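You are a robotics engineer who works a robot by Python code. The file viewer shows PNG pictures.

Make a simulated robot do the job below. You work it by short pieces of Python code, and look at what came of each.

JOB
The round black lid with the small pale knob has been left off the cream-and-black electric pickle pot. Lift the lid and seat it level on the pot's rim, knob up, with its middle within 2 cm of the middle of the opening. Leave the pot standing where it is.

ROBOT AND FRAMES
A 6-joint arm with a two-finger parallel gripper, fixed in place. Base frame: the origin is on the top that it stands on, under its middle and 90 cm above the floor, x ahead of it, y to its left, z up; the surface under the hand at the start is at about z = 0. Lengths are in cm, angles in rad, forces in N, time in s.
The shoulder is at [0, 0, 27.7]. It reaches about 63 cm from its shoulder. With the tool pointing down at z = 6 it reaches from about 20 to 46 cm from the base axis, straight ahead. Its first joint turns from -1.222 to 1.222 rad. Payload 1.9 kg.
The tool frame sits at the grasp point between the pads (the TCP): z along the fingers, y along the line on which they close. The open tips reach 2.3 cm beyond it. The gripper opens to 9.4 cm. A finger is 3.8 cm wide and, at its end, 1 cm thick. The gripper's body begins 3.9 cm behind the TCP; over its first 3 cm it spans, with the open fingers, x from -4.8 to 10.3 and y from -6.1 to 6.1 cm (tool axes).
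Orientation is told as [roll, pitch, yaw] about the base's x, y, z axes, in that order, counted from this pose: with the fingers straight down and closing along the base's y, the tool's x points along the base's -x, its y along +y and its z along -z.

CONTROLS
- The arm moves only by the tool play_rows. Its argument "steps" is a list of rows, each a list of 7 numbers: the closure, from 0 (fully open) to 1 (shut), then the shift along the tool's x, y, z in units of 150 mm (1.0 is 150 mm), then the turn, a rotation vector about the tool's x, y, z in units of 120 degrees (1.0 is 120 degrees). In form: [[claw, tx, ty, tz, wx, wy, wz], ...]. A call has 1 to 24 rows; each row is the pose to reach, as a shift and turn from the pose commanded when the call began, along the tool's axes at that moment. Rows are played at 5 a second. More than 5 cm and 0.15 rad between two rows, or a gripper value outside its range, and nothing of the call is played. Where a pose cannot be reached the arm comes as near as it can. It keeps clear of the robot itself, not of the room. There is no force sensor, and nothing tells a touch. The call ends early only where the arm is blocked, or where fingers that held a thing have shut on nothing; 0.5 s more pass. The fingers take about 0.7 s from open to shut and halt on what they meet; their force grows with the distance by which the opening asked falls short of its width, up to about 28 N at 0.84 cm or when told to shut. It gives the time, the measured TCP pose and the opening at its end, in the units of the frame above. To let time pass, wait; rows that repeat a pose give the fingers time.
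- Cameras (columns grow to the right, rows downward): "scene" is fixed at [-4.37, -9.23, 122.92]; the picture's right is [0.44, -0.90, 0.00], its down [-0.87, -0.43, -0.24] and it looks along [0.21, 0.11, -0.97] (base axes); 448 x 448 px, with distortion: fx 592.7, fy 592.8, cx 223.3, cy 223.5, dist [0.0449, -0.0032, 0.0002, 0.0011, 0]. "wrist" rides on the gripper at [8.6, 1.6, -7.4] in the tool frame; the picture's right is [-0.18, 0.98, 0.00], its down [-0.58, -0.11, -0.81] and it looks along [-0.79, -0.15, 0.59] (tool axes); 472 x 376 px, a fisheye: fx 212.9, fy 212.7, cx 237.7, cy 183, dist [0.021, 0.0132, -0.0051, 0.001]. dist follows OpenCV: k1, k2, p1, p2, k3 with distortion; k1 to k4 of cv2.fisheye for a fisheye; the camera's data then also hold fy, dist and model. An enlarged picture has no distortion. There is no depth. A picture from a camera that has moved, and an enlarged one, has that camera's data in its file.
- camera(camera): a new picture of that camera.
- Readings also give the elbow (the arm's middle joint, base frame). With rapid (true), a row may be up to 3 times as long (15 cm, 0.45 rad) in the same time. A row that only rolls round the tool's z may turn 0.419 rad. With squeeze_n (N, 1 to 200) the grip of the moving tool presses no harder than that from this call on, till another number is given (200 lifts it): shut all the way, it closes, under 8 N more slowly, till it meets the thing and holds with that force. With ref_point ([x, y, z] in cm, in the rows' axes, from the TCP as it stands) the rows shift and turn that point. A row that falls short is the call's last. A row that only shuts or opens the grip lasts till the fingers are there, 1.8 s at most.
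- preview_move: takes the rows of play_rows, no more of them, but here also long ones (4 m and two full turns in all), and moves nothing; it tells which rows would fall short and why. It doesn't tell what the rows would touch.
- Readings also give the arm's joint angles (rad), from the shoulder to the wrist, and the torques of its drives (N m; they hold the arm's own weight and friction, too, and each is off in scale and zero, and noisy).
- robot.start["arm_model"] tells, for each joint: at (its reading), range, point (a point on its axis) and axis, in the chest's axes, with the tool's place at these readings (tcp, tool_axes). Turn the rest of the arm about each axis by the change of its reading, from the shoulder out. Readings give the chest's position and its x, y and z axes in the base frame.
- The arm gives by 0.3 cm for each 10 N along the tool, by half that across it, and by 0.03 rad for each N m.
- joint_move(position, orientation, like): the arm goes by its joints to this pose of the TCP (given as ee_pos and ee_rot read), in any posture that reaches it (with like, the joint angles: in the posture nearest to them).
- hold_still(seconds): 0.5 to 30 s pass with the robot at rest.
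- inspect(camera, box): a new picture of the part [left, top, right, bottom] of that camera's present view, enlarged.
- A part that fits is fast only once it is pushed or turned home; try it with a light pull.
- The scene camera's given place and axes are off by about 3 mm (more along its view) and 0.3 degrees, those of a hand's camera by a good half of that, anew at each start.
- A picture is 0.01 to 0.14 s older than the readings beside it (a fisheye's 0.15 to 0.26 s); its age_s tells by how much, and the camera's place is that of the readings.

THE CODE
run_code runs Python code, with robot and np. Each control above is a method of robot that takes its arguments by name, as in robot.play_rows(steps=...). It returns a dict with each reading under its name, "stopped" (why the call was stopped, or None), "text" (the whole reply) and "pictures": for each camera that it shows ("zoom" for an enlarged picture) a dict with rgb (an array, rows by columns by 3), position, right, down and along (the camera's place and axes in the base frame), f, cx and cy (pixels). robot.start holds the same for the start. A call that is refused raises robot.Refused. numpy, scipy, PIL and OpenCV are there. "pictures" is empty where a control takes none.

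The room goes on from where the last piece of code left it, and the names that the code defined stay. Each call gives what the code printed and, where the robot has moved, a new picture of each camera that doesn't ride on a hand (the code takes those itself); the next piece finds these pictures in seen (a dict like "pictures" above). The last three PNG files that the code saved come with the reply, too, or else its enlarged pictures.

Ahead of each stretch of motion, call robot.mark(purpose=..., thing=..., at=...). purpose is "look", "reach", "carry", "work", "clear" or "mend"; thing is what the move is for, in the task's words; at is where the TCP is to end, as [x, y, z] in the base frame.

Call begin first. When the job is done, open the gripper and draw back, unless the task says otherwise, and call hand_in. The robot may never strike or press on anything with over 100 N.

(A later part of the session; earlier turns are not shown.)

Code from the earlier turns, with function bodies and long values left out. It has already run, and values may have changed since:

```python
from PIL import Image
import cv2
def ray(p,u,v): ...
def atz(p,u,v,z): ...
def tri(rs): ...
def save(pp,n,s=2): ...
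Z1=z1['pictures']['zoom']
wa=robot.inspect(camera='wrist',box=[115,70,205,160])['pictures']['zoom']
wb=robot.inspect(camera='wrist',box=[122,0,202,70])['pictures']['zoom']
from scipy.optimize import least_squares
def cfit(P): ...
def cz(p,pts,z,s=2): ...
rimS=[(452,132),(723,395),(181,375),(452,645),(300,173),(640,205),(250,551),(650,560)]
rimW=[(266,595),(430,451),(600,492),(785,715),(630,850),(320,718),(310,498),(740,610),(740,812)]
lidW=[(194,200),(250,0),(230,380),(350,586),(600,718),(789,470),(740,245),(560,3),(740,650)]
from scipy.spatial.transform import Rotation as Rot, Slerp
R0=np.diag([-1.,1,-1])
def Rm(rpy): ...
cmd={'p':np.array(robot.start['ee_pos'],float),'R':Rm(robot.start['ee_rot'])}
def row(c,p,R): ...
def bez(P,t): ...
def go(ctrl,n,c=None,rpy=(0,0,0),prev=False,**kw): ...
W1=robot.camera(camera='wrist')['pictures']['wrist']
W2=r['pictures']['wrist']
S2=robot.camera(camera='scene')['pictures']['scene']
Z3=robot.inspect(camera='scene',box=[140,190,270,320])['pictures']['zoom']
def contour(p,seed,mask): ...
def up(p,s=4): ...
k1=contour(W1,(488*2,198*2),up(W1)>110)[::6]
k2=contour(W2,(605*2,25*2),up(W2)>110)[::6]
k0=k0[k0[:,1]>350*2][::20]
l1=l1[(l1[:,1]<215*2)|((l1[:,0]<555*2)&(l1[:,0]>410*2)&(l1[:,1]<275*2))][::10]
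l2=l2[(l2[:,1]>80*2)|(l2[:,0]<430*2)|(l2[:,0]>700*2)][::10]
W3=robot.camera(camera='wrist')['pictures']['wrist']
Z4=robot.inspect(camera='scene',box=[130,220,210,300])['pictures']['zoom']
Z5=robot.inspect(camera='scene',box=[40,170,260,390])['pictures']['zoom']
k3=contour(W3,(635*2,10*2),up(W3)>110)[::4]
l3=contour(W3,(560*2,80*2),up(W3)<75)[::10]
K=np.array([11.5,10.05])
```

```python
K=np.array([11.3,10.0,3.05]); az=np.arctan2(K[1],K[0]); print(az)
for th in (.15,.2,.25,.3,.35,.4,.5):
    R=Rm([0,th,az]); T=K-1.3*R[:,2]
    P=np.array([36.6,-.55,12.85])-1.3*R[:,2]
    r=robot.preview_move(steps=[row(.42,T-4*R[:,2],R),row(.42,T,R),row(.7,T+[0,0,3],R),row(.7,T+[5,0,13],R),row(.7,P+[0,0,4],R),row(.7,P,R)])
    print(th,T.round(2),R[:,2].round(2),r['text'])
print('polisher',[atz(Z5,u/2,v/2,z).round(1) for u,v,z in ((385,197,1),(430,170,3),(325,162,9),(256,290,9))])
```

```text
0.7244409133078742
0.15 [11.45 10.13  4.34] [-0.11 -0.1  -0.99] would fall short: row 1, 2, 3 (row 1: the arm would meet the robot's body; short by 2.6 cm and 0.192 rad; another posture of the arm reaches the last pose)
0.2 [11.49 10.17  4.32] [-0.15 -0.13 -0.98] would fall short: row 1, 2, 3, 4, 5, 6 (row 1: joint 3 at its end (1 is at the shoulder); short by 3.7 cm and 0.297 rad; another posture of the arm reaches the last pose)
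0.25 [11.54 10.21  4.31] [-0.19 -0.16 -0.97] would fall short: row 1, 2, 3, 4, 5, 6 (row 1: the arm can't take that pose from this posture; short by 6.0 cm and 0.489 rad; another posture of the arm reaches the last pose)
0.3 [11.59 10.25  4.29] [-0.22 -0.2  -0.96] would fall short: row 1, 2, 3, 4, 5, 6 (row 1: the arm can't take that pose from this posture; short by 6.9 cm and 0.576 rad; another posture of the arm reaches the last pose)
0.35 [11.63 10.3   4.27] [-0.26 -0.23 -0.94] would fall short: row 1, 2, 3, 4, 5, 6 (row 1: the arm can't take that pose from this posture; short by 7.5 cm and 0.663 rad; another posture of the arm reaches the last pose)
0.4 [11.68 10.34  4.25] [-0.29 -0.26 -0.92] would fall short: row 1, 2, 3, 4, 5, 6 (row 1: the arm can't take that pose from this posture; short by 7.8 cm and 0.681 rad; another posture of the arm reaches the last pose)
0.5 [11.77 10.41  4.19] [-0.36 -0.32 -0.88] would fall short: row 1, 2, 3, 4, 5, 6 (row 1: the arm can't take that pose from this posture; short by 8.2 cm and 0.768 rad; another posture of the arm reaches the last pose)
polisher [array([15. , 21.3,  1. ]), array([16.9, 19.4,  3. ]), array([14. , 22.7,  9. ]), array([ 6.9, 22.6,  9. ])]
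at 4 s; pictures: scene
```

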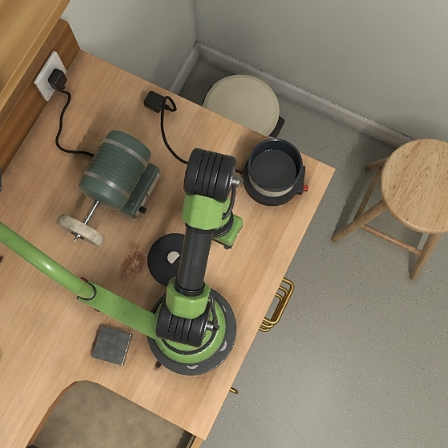

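```python
AM=robot.start['arm_model']; CH=np.array(robot.start['chest position'])
def fk(q):
    R=np.eye(3); t=np.zeros(3)
    for i in range(7):
        if i==2: continue
        a=np.array(AM['axis'][i]); a=a/np.linalg.norm(a); pt=np.array(AM['point'][i]); Ri=Rot.from_rotvec(a*(q[i]-AM['at'][i])).as_matrix()
        t=t+R@(pt-Ri@pt); R=R@Ri
    return CH+t+R@np.array(AM['tcp']),R@np.array(AM['tool_axes']).T
def ik(p,R,q0):
    def f(q):
        a,B=fk(q); return np.r_[a-p,20*Rot.from_matrix(B.T@R).as_rotvec(),0.05*(q-q0)]
    return least_squares(f,q0).x
qn=np.array([-0.222, 0.714, 0.0, 2.513, 0.024, -0.099, 0.244]); print(fk(qn))
def arc(th,T,n=12):
    r0=np.hypot(*cmd['p'][:2]); a0=np.arctan2(cmd['p'][1],cmd['p'][0]); z0=cmd['p'][2]
    r1=np.hypot(*T[:2]); a1=np.arctan2(T[1],T[0]); out=[]
    for i in range(1,n+1):
        s=.5-.5*np.cos(np.pi*i/n); a=a0+(a1-a0)*s; rr=r0+(r1-r0)*s
        R=Rot.from_euler('ZYZ',[a,th*s,-a0*(1-s)]).as_matrix()@R0
        out.append((np.array([rr*np.cos(a),rr*np.sin(a),z0+(T[2]-z0)*s**2]),R))
    return out
for th in (.2,.25,.3,.35,.4,.45,.5):
    R=Rm([0,th,az]); T=K-1.3*R[:,2]
    P=np.array([36.6,-.55,12.85])-1.3*R[:,2]
    A=arc(th,T-3.5*R[:,2])
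    r=robot.preview_move(steps=[row(.42,*x) for x in A]+[row(.42,T,R),row(.7,T+[0,0,3],R),row(.7,T+[5,0,13],R),row(.7,P+[0,0,4],R),row(.7,P,R)])
    print(th,T.round(2),ik(T,R,np.array([-.72,.8,0,2.4,0,.3,0])).round(2),r['text'])
```

```text
(array([18.97120928,  4.32386743,  8.50324553]), array([[-0.99999342, -0.00359563,  0.00047529],
       [-0.00359556,  0.99999352,  0.00015158],
       [-0.00047583,  0.00014987, -0.99999988]]))
0.2 [11.49 10.17  4.32] [-0.72  0.95  0.    2.5   0.03 -0.12  0.03] would fall short: row 13, 14 (row 13: the arm would meet the robot's body; short by 3.2 cm and 0.0 rad; another posture of the arm reaches the last pose)
0.25 [11.54 10.21  4.31] [-0.72  0.95  0.    2.45  0.02 -0.01 -0.01] would fall short: row 13, 14 (row 13: the arm would meet the robot's body; short by 1.4 cm and 0.0 rad; another posture of the arm reaches the last pose)
0.3 [11.59 10.25  4.29] [-0.72  0.96 -0.    2.41 -0.02  0.09 -0.02] would fall short: row 13 (row 13: the arm would meet the robot's body; short by 0.6 cm and 0.0 rad; another posture of the arm reaches the last pose)
0.35 [11.63 10.3   4.27] [-0.72  0.97  0.    2.36 -0.05  0.19 -0.05] every row is in reach
0.4 [11.68 10.34  4.25] [-0.72  0.98  0.    2.32 -0.07  0.28 -0.07] every row is in reach
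0.45 [11.72 10.37  4.22] [-0.72  1.    0.    2.27 -0.1   0.38 -0.09] every row is in reach
0.5 [11.77 10.41  4.19] [-0.72  1.02 -0.    2.22 -0.12  0.47 -0.12] every row is in reach
at 4 s; pictures: scene
```

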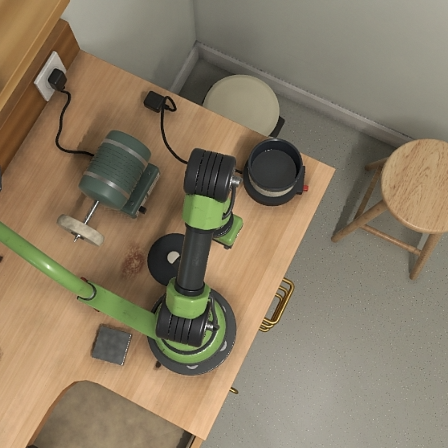

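```python
th=.38; RPY=[0,th,az]; RG=Rm(RPY); T=K-1.3*RG[:,2]
A=arc(th,T-4*RG[:,2],n=12); rows=[row(.42,*x) for x in A]
pv=robot.preview_move(steps=rows)['text']; print(pv)
if pv.startswith('every'):
    robot.mark(purpose='reach',thing='the lid, by its pale knob',at=[float(v) for v in T])
    r=robot.play_rows(steps=rows); print(r['text'],r['stopped'])
    cmd['p'],cmd['R']=A[-1]; print(cmd['p'])
    W4=robot.camera(camera='wrist')['pictures']['wrist']; save(W4,'w4.png')
```

```text
every row is in reach
clock: 7.3
ee_pos: [12.67, 11.26, 8.0]
ee_rot: [-0.003, 0.381, 0.724]
width: 5.52
joint angles: [-0.73, 0.813, 0.0, 2.313, -0.119, 0.457, -0.108]
joint torques: [-0.38, -3.83, 0.21, 0.46, 0.08, 0.27, -0.02]
elbow: [15.01, 13.23, 43.36]
joints allow a turn about the tool's z of: [3.142, -2.793]
chest position: [0.03, 0.05, 27.7]
chest axes: [[1.0, 0.0, 0.0], [0.0, 1.0, 0.0], [0.0, 0.0, 1.0]] None
[12.77218753 11.30282082  7.97192257]
at 7 s; pictures: scene, w4.png
```

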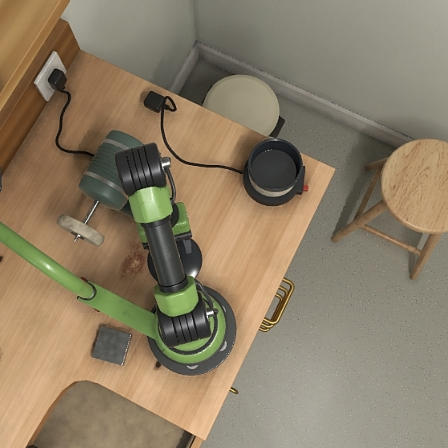

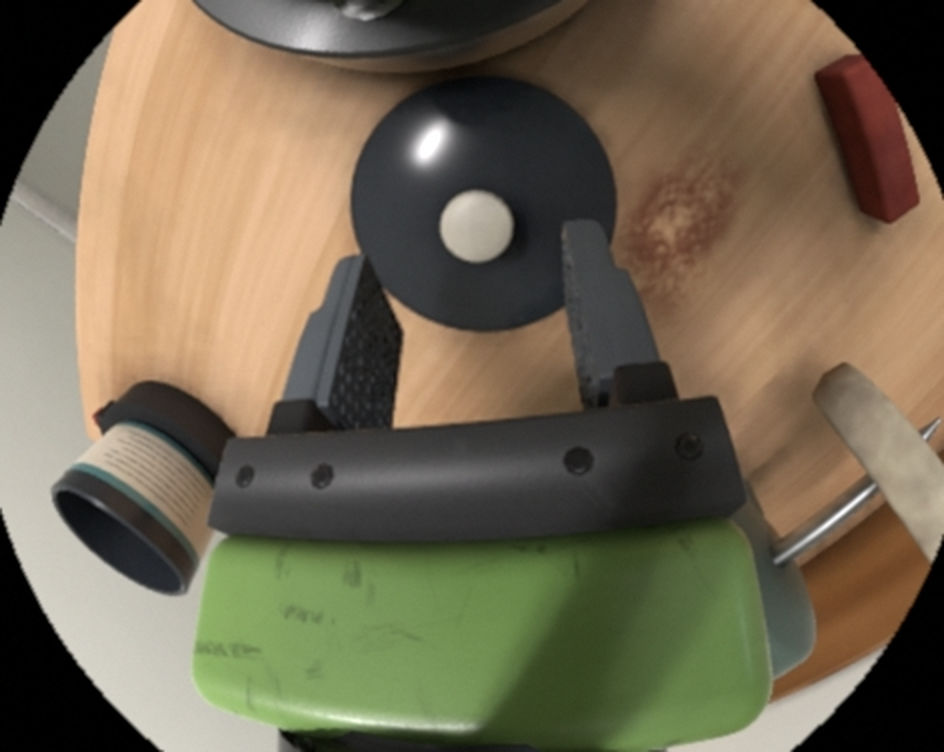

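```python
W4=robot.camera(camera='wrist')['pictures']['wrist']
k4=contour(W4,(477*2,226*2),up(W4)>110)[::6]
l4=[(351,200),(480,75),(616,200),(485,331),(390,111),(580,113),(410,309),(550,312)]
for z in (2.5,2.75,3,3.25,3.5): print(z,cz(W3,k3,z,4),cz(W4,k4,z,4))
l3=[(435,10),(480,77),(540,116),(600,126),(670,112),(730,68),(758,15)]
for z in (0,.25,.5,.75): print(z,cz(W3,l3,z),cz(W4,l4,z))
we=robot.inspect(camera='wrist',box=[165,25,325,185])['pictures']['zoom']; save(we,'we.png')
Image.fromarray(W4['rgb'][180:310,10:140]).resize((1040,1040),Image.BICUBIC).save('wf.png')
Z6=robot.inspect(camera='scene',box=[230,125,320,215])['pictures']['zoom']; save(Z6,'z6.png')
```

```text
2.5 [11.31 10.17  1.41  0.01] [11.37 10.08  1.32  0.02]
2.75 [11.29 10.09  1.38  0.01] [11.3  10.06  1.3   0.02]
3 [11.27 10.02  1.36  0.01] [11.24 10.05  1.28  0.02]
3.25 [11.25  9.94  1.33  0.01] [11.18 10.03  1.26  0.02]
3.5 [11.24  9.86  1.31  0.01] [11.12 10.02  1.24  0.02]
0 [11.33 10.09  5.84  0.02] [11.24 10.1   5.76  0.05]
0.25 [11.31 10.02  5.75  0.02] [11.19 10.08  5.68  0.05]
0.5 [11.29  9.96  5.66  0.02] [11.14 10.07  5.6   0.05]
0.75 [11.28  9.89  5.56  0.02] [11.09 10.05  5.52  0.05]
at 7 s; pictures: we.png, wf.png, z6.png
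```

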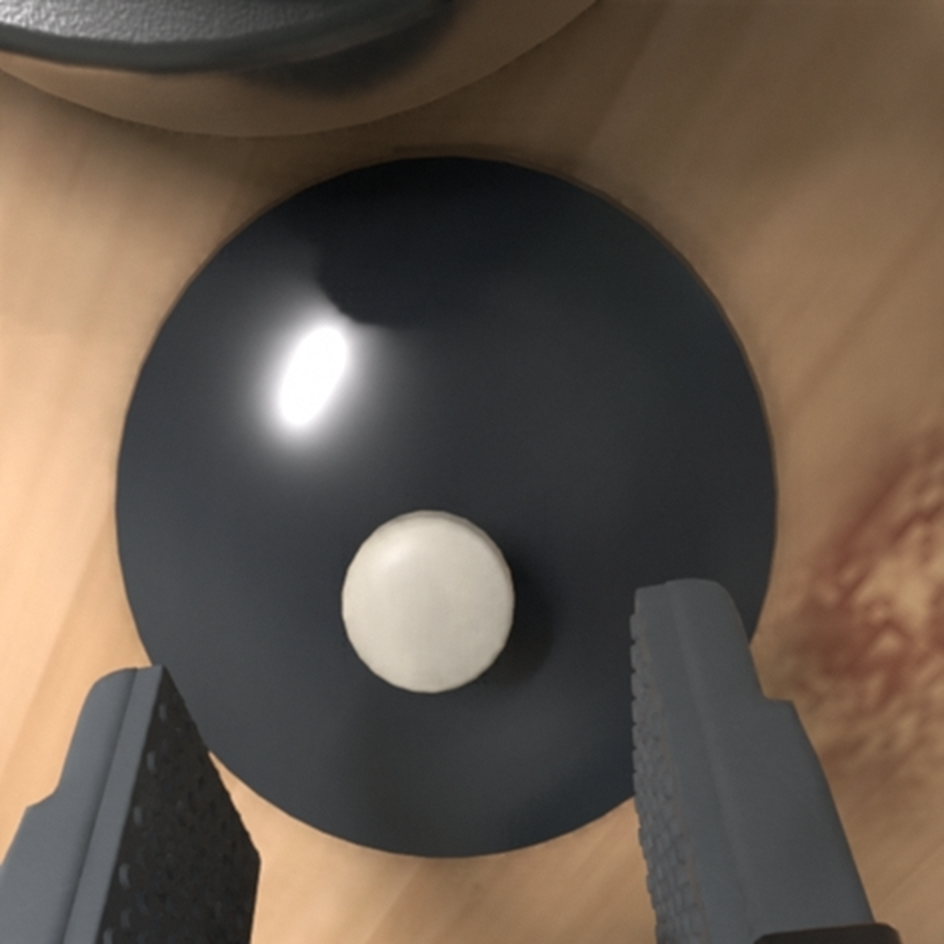

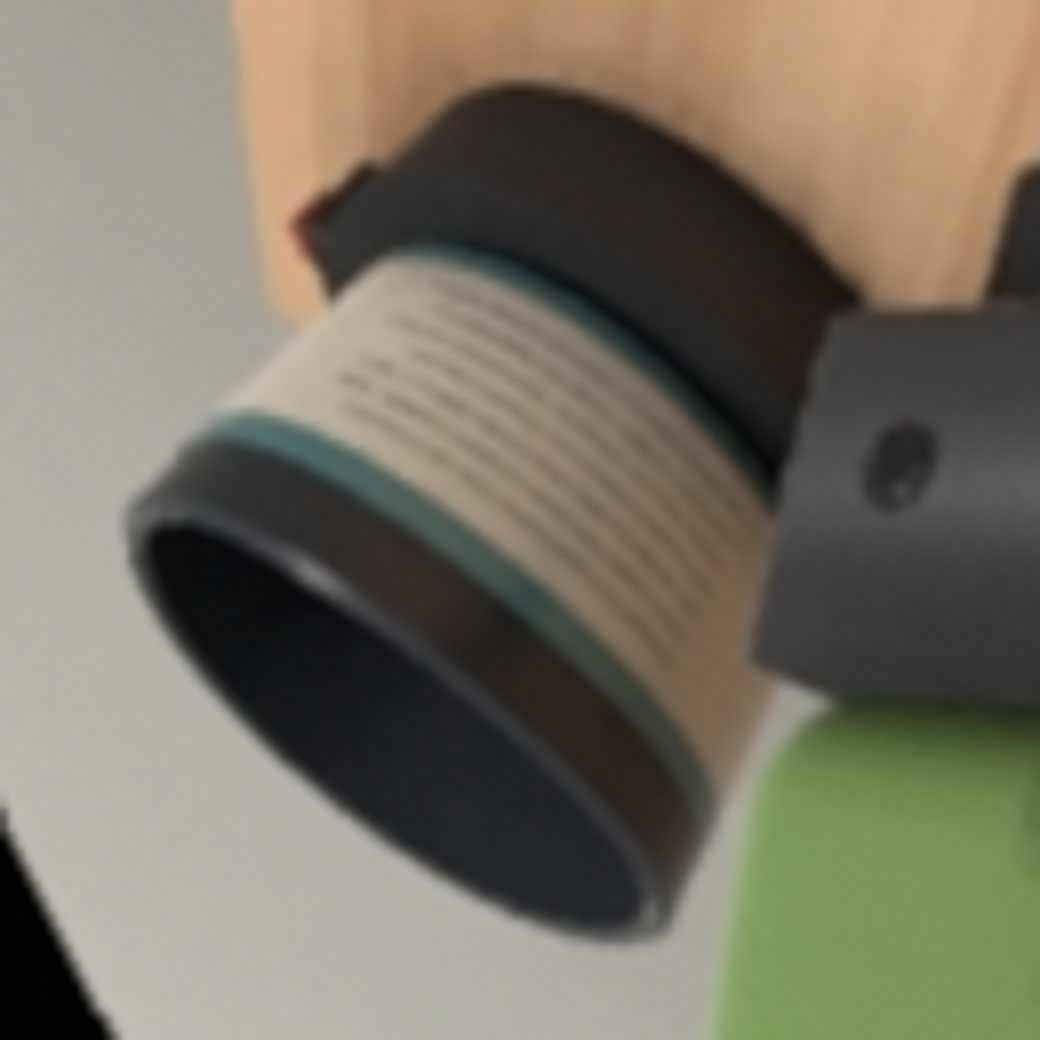

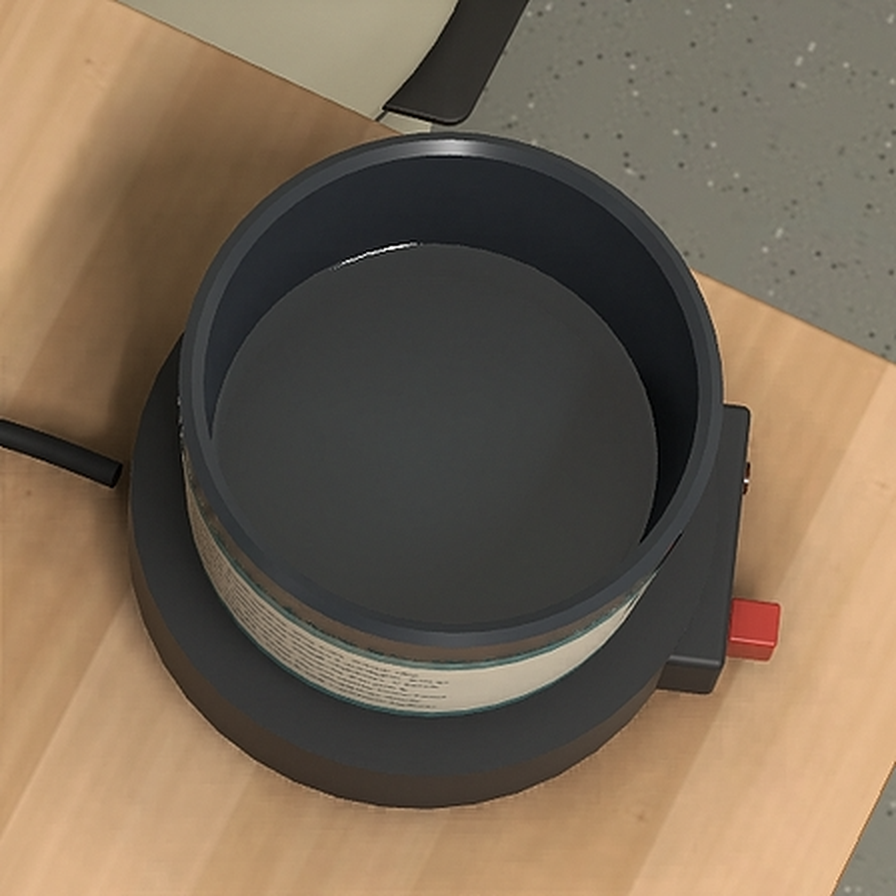

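```python
pe=np.array(r['ee_pos']); Re=Rm(r['ee_rot'])
def tool_at_y(p,u,v,y):
    o,d=ray(p,u,v); o=Re.T@(o-pe); d=Re.T@d; return o+d*(y-o[1])/d[1]
for u,v in ((152,667),(160,667),(259,855),(255,940)): print(tool_at_y(we,u/2,v/2,-2.76).round(2))
for u,v in ((362,255),(403,332),(394,428),(332,425)): print(tool_at_y(W4,u/2,v/2,-2.76).round(2))
rim4=[(u+80,v+1440) for u,v in [(126,530),(180,497),(320,556),(480,680),(600,805),(668,915),(620,942),(500,908),(370,828),(250,722),(170,622)]]
for z in (9.4,9.6,9.8,10,10.2): print(z,cz(W4,rim4,z,8),cz(wa,rimW,z),cz(Z1,rimS,z))
```

```text
[ 2.02 -2.76  1.85]
[ 1.86 -2.76  2.04]
[-1.79 -2.76  2.17]
[-2.05 -2.76  0.78]
[ 1.98 -2.76  1.86]
[-1.73 -2.76  2.11]
[-1.97 -2.76 -1.49]
[ 1.5  -2.76 -3.24]
9.4 [37.17 -0.57  5.63  0.19] [37.04 -0.81  5.54  0.06] [36.26 -0.82  5.48  0.03]
9.6 [36.48 -0.34  5.5   0.19] [36.9  -0.68  5.5   0.06] [36.19 -0.83  5.47  0.03]
9.8 [35.8  -0.12  5.38  0.18] [36.76 -0.55  5.47  0.06] [36.12 -0.85  5.46  0.03]
10 [35.12  0.1   5.25  0.18] [36.62 -0.43  5.43  0.06] [36.05 -0.86  5.45  0.03]
10.2 [34.44  0.32  5.12  0.17] [36.48 -0.3   5.39  0.06] [35.98 -0.88  5.44  0.03]
at 7 s; pictures: none, as the robot has not moved
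```

```python
K=np.array([11.27,10.05,2.95]); T=K-(-0.2*RG[:,0]+1.3*RG[:,2])+[0.07,0.03,0]; print(T)
pv=robot.preview_move(steps=[row(.42,T,RG)])['text']; print(pv)
if pv.startswith('every'):
    robot.mark(purpose='reach',thing='the lid, by its pale knob',at=[float(v) for v in T])
    r=go([T],5,c=.52,rpy=RPY)
    if not r['stopped']:
        r=robot.play_rows(steps=[[1,0,0,0,0,0,0]],squeeze_n=22); cmd['c']=1.0; print(r['text'])
    W5=robot.camera(camera='wrist')['pictures']['wrist']; save(W5,'w5.png')
```

```text
[11.56201277 10.27647148  4.23144812]
every row is in reach
clock: 8.7
ee_pos: [11.61, 10.31, 4.18]
ee_rot: [-0.003, 0.381, 0.724]
width: 4.49
joint angles: [-0.73, 0.979, 0.0, 2.337, -0.066, 0.239, -0.049]
joint torques: [-0.55, -3.87, 0.25, 1.02, 0.07, 0.27, 0.01]
elbow: [17.29, 15.32, 40.21]
joints allow a turn about the tool's z of: [2.967, -2.967]
chest position: [0.03, 0.05, 27.7]
chest axes: [[1.0, 0.0, 0.0], [0.0, 1.0, 0.0], [0.0, 0.0, 1.0]]
clock: 9.8
ee_pos: [11.6, 10.32, 4.17]
ee_rot: [-0.005, 0.381, 0.724]
width: 2.49
joint angles: [-0.731, 0.981, 0.0, 2.337, -0.07, 0.237, -0.044]
joint torques: [-0.08, -4.33, 0.23, 0.86, 0.05, 0.37, -0.08]
elbow: [16.96, 15.1, 40.04]
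joints allow a turn about the tool's z of: [2.967, -2.967]
chest position: [0.03, 0.05, 27.7]
chest axes: [[1.0, 0.0, 0.0], [0.0, 1.0, 0.0], [0.0, 0.0, 1.0]]
at 10 s; pictures: scene, w5.png
```

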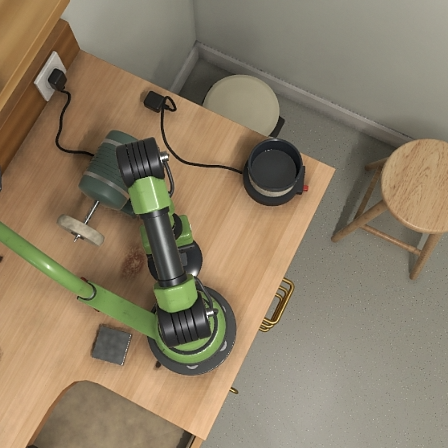

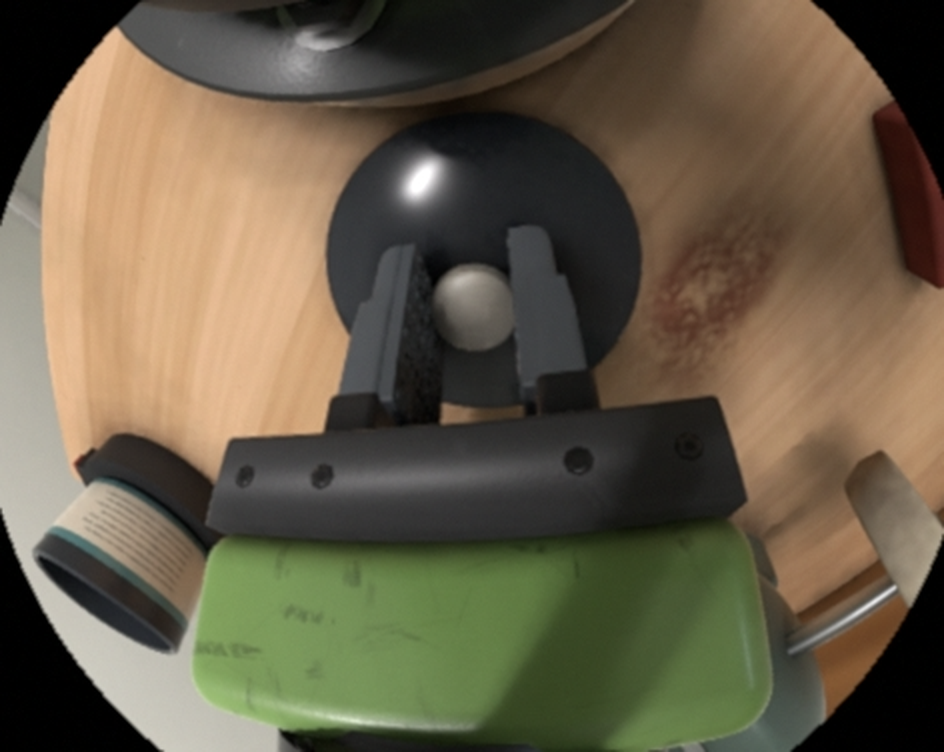

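```python
l5=[(327,255),(480,112),(641,258),(370,152),(595,152),(349,330),(592,371),(480,408)]
for z in (0,.25,.5): print(z,cz(W5,l5,z))
off=np.array(r['ee_pos'])-np.array([11.27,10.05,0]); print(off)
PL=np.array([36.6,-.6,9.65])+off; print(PL)
ctrl=[T+[1.0,.6,10],[19,7,21],PL+[-3,1.2,7],PL+[0,0,2.5]]
go(ctrl,18,rpy=RPY,prev=True)
```

```text
0 [11.4  10.16  5.82  0.05]
0.25 [11.32 10.12  5.72  0.05]
0.5 [11.23 10.09  5.62  0.05]
[0.33 0.27 4.17]
[36.93 -0.33 13.82]
[[11.6 10.3  4.5]
 [11.7 10.3  5.3]
 [11.9 10.3  6.6]
 [12.4 10.2  8.4]
 [13.2 10.  10.4]
 [14.5  9.4 12.6]
 [16.3  8.6 14.6]
 [18.6  7.6 16.4]
 [21.2  6.5 17.7]
 [23.9  5.2 18.6]
 [26.7  4.  19. ]
 [29.3  2.9 19.1]
 [31.6  1.9 18.9]
 [33.6  1.  18.5]
 [35.2  0.4 17.8]
 [36.2 -0.  17.1]
 [36.8 -0.3 16.5]
 [36.9 -0.3 16.3]]
every row is in reach
at 10 s; pictures: scene
```

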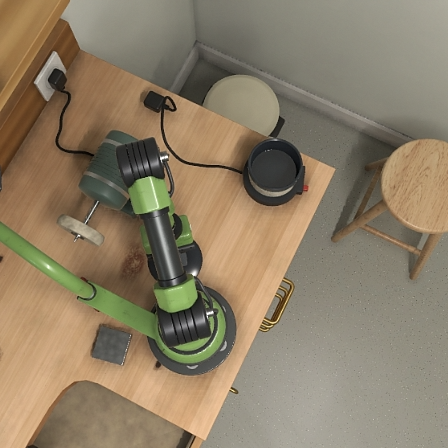

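```python
robot.mark(purpose='carry',thing="the lid, onto the pickle pot's rim",at=[float(v) for v in PL])
r=go(ctrl,18,rpy=RPY)
W6=robot.camera(camera='wrist')['pictures']['wrist']; save(W6,'w6.png')
Z7=robot.inspect(camera='scene',box=[230,115,320,205])['pictures']['zoom']; save(Z7,'z7.png')
```

```text
clock: 14.0
ee_pos: [36.8, -0.39, 16.4]
ee_rot: [-0.003, 0.381, 0.724]
width: 2.49
joint angles: [-0.091, 0.99, 0.0, 1.105, -0.717, 1.628, -1.037]
joint torques: [-0.2, -7.09, 0.26, -2.14, -0.17, 0.13, 0.01]
elbow: [22.72, 2.17, 39.78]
joints allow a turn about the tool's z of: [4.014, -1.92]
chest position: [0.03, 0.05, 27.7]
chest axes: [[1.0, 0.0, 0.0], [0.0, 1.0, 0.0], [0.0, 0.0, 1.0]]
at 14 s; pictures: scene, w6.png, z7.png
```

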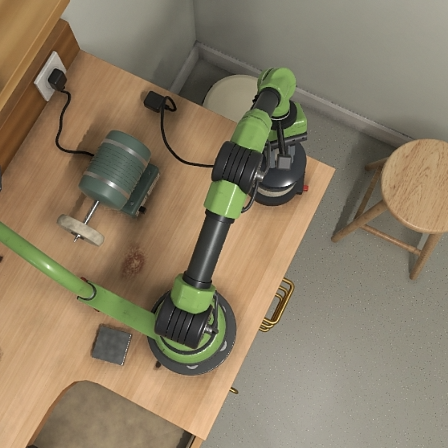

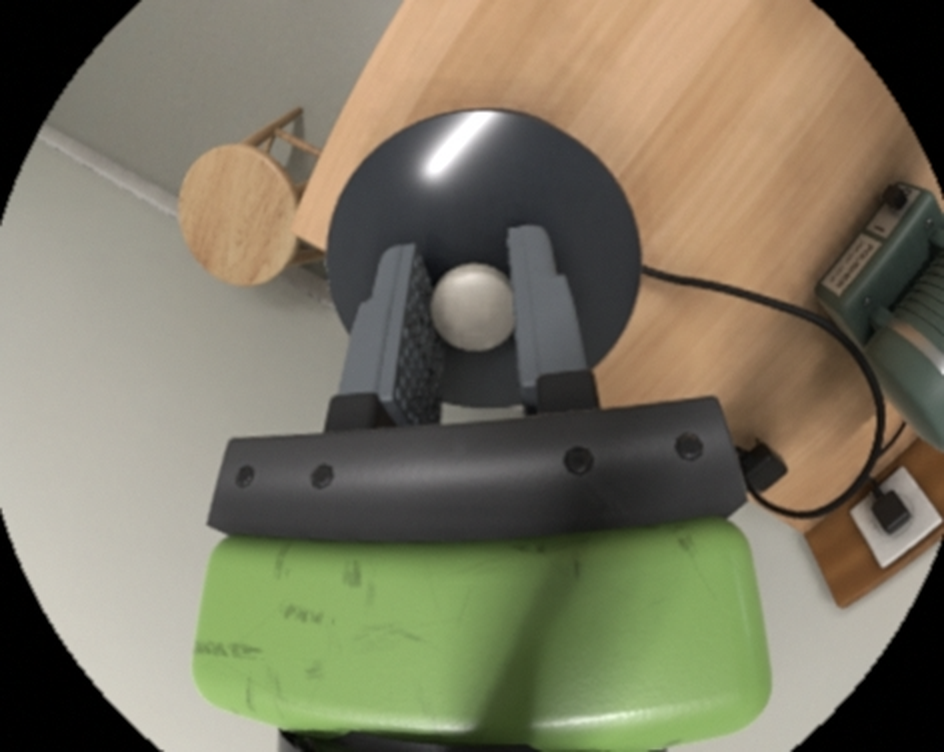

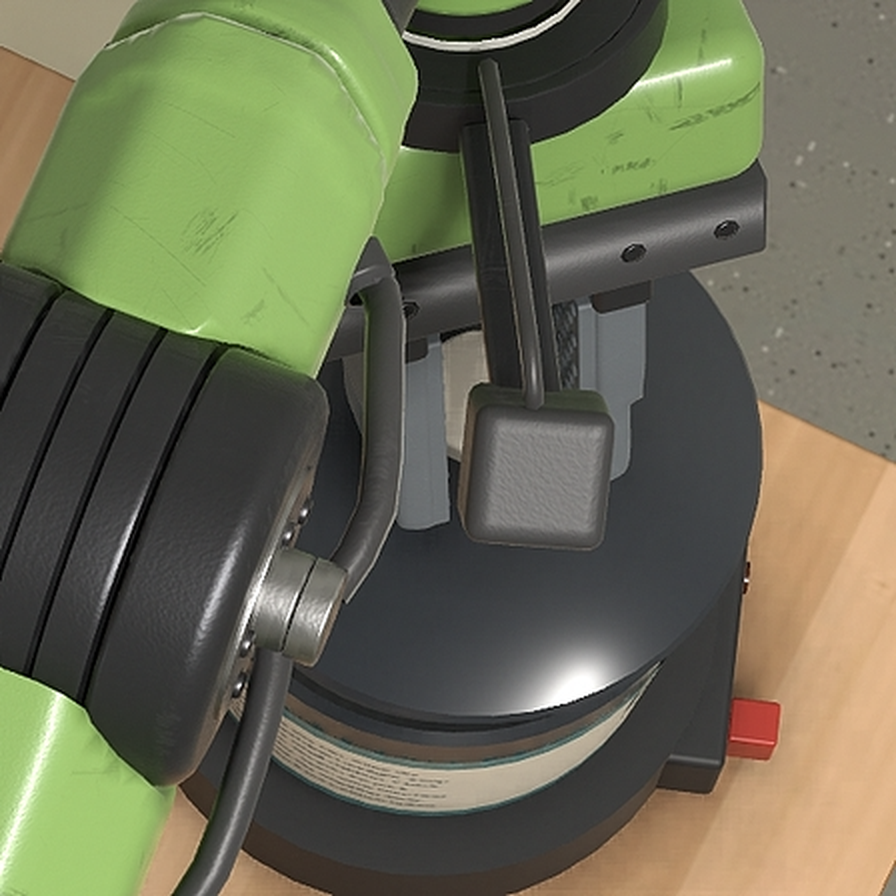

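```python
l7=[(695,272),(742,345),(763,445),(742,556),(690,635),(600,695),(470,722),(380,708),(300,670)]
for z in (12.1,12.35,12.6): print(z,cz(Z7,l7,z))
print('rim',cz(Z1,rimS,9.65))
l6=[(327,255),(480,108),(642,258),(370,150),(595,150),(349,330),(592,371),(480,407)]
print(cz(W6,l6,12.45))
```

```text
12.1 [36.25 -0.95  5.83  0.02]
12.35 [36.15 -0.97  5.82  0.02]
12.6 [36.06 -0.99  5.81  0.02]
rim [36.17 -0.83  5.46  0.03]
[36.54 -0.5   5.72  0.04]
at 14 s; pictures: none, as the robot has not moved
```

```python
PL2=np.array([36.88,-0.24,13.7])
robot.mark(purpose='carry',thing="the lid, onto the pickle pot's rim",at=[float(v) for v in PL2])
r=go([PL2],6,rpy=RPY)
W7=robot.camera(camera='wrist')['pictures']['wrist']; save(W7,'w7.png')
Z8=robot.inspect(camera='scene',box=[230,115,320,205])['pictures']['zoom']; save(Z8,'z8.png')
```

```text
clock: 15.5
ee_pos: [36.86, -0.15, 13.67]
ee_rot: [-0.003, 0.382, 0.724]
width: 2.49
joint angles: [-0.096, 1.042, 0.0, 1.121, -0.686, 1.545, -0.983]
joint torques: [-0.44, -5.44, 0.28, -2.26, -0.06, -0.08, -0.08]
elbow: [23.53, 2.08, 38.48]
joints allow a turn about the tool's z of: [3.84, -1.92]
chest position: [0.03, 0.05, 27.7]
chest axes: [[1.0, 0.0, 0.0], [0.0, 1.0, 0.0], [0.0, 0.0, 1.0]]
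at 16 s; pictures: scene, w7.png, z8.png
```

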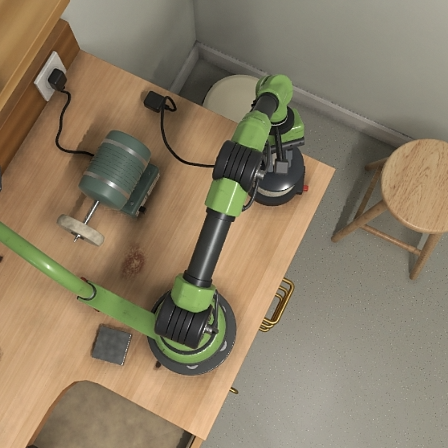

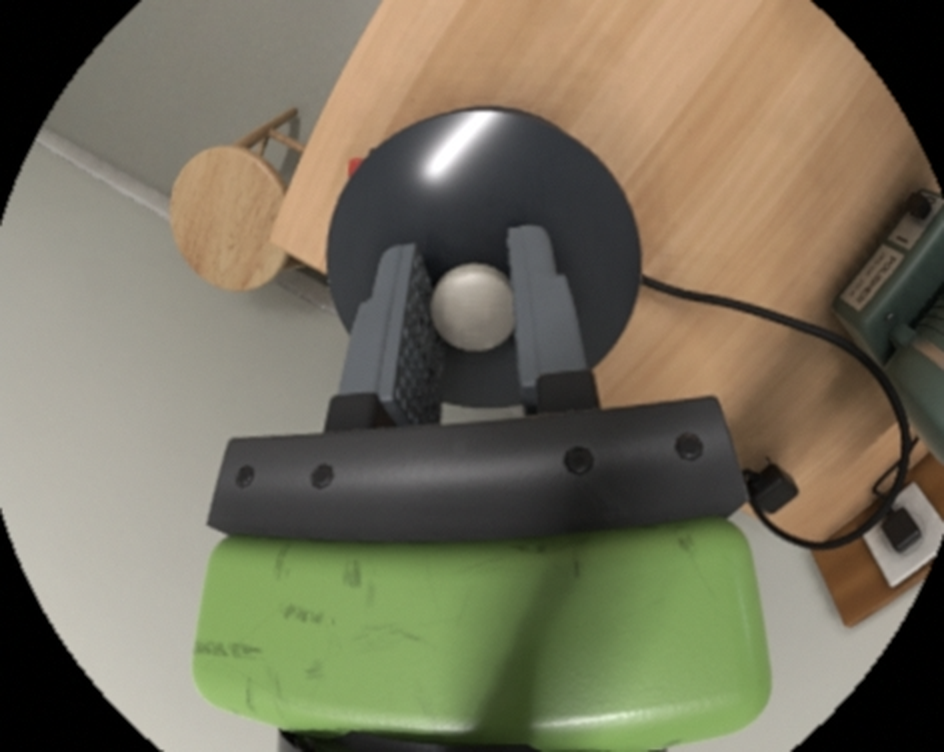

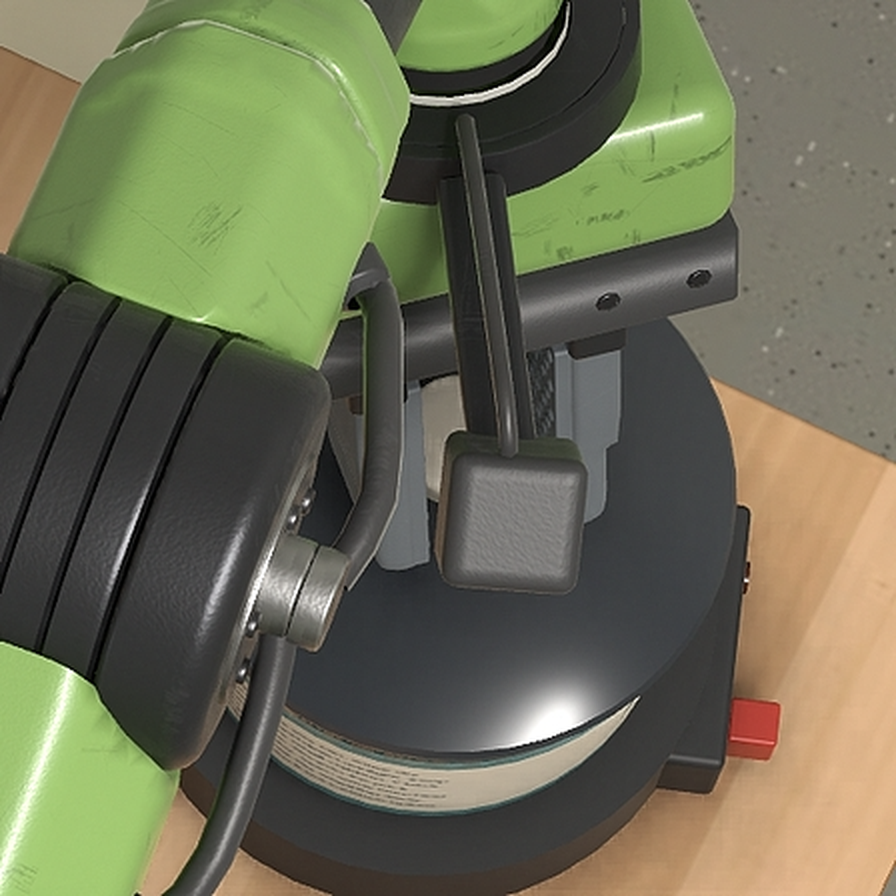

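```python
PL3=PL2+[0,0,-.22]
robot.mark(purpose='carry',thing="the lid, onto the pickle pot's rim",at=[float(v) for v in PL3])
r=go([PL3],1,rpy=RPY)
W8=robot.camera(camera='wrist')['pictures']['wrist']; save(W8,'w8.png')
Z9=robot.inspect(camera='scene',box=[230,115,320,205])['pictures']['zoom']; save(Z9,'z9.png')
```

```text
clock: 16.0
ee_pos: [36.86, -0.14, 13.67]
ee_rot: [-0.003, 0.382, 0.724]
width: 2.49
joint angles: [-0.096, 1.044, 0.0, 1.121, -0.686, 1.545, -0.983]
joint torques: [-0.64, -4.25, 0.22, -1.58, 0.18, -0.35, -0.02]
elbow: [23.53, 2.08, 38.48]
joints allow a turn about the tool's z of: [3.84, -1.92]
chest position: [0.03, 0.05, 27.7]
chest axes: [[1.0, 0.0, 0.0001], [0.0, 1.0, 0.0], [-0.0001, 0.0, 1.0]]
at 16 s; pictures: scene, w8.png, z9.png
```

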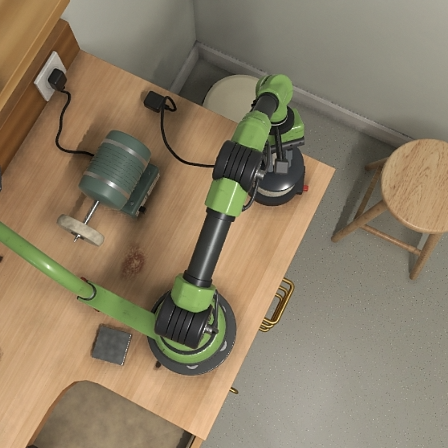

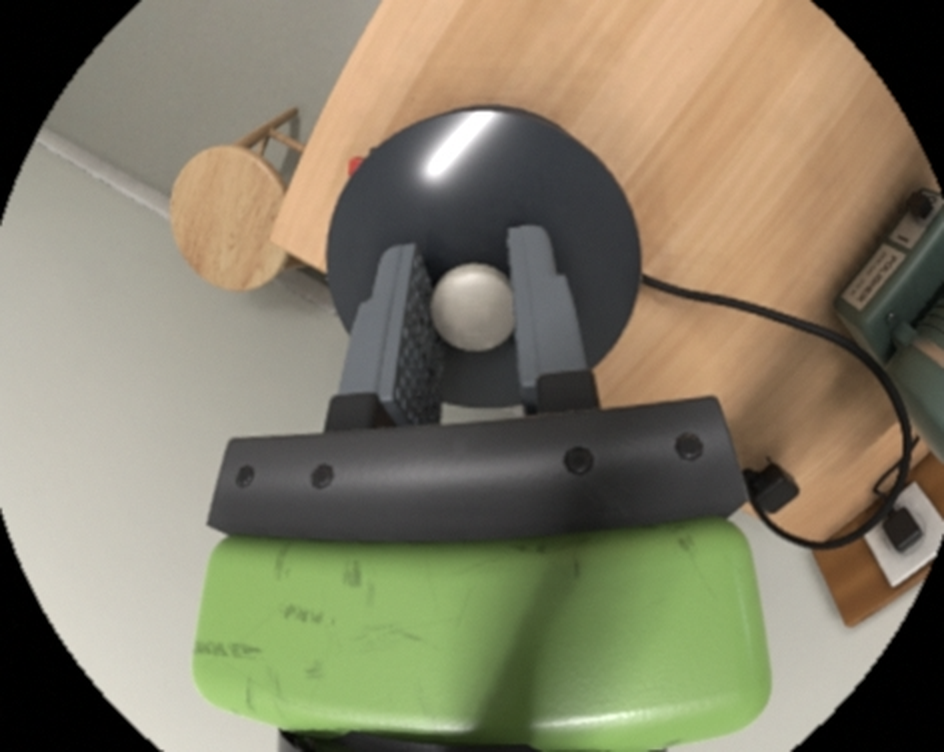

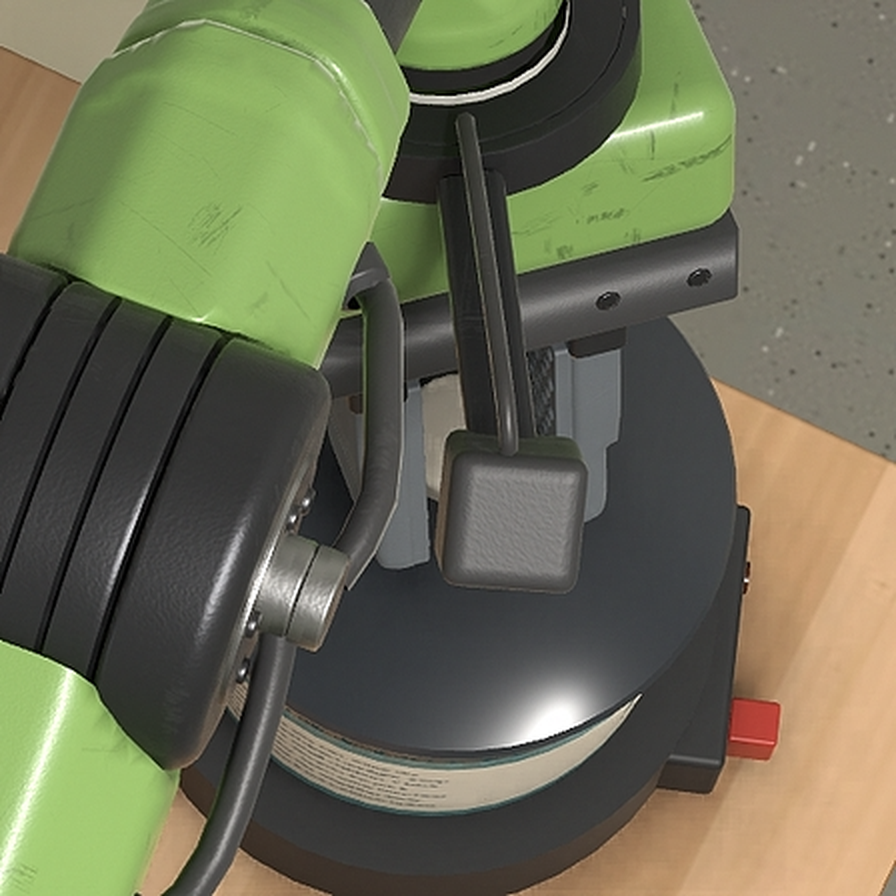

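```python
END=[31,6,26]
ctrl=[PL3+[0,0,7],[35,2,25],END]
pv=robot.preview_move(steps=[row(.3,bez([PL3]+ctrl,t),RG) for t in np.linspace(.1,1,10)])['text']; print(pv)
if pv.startswith('every'):
    robot.mark(purpose='clear',thing='the lid on the pickle pot',at=END)
    r=robot.play_rows(steps=[[.45,0,0,0,0,0,0]]); cmd['c']=.45; print(r['width'])
    if r['width']>4:
        r=go(ctrl,10,c=0,rpy=RPY)
W9=robot.camera(camera='wrist')['pictures']['wrist']; save(W9,'w9.png')
Z10=robot.inspect(camera='scene',box=[230,125,320,215])['pictures']['zoom']; save(Z10,'z10.png')
```

```text
every row is in reach
5.16
clock: 19.0
ee_pos: [30.99, 5.87, 26.11]
ee_rot: [0.001, 0.379, 0.719]
width: 9.25
joint angles: [-0.272, 0.639, 0.0, 1.319, -0.745, 1.852, -1.0]
joint torques: [-0.63, -5.68, 0.23, -2.63, -0.14, 0.29, -0.05]
elbow: [16.72, 4.47, 46.78]
joints allow a turn about the tool's z of: [4.014, -1.92]
chest position: [0.03, 0.05, 27.7]
chest axes: [[1.0, 0.0, 0.0], [0.0, 1.0, 0.0], [0.0, 0.0, 1.0]]
at 19 s; pictures: scene, w9.png, z10.png
```

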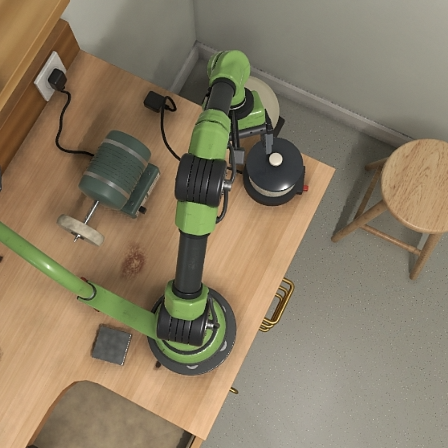

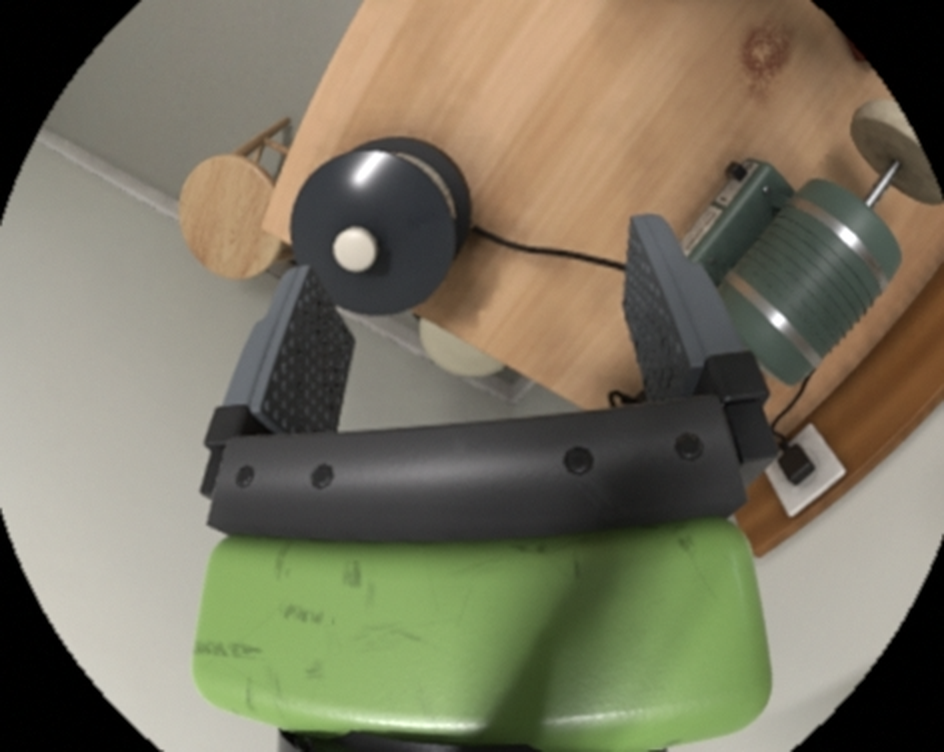

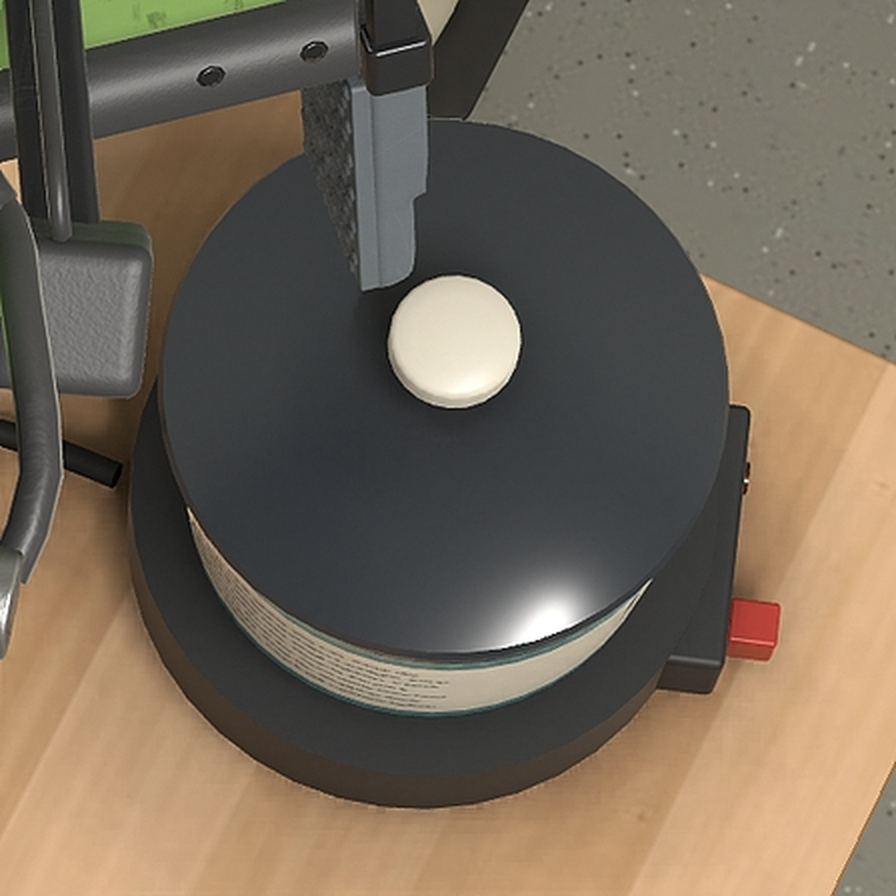

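```python
print('rim',cz(Z1,rimS,9.55))
print('lid',cz(Z10,[(455,120),(729,385),(160,385),(440,657),(270,177),(640,195),(240,575),(650,575)],9.7))
print('knob',cz(Z10,[(455,275),(521,341),(455,408),(388,341)],12.5))
print('wrist lid',cz(W9,[(291,230),(372,150),(456,232),(380,315),(315,172),(432,293)],9.75),'knob',cz(W9,contour(W9,(355*2,249*2),up(W9)>120)[::5],12.5,4))
```

```text
rim [36.21 -0.83  5.47  0.03]
lid [36.06 -0.72  5.74  0.04]
knob [35.98 -0.71  1.35  0.04]
wrist lid [36.49 -0.15  5.68  0.03] knob [36.57 -0.28  1.34  0.03]
at 19 s; pictures: none, as the robot has not moved
```

Request:
hand_in()

```text
Handed in.
```

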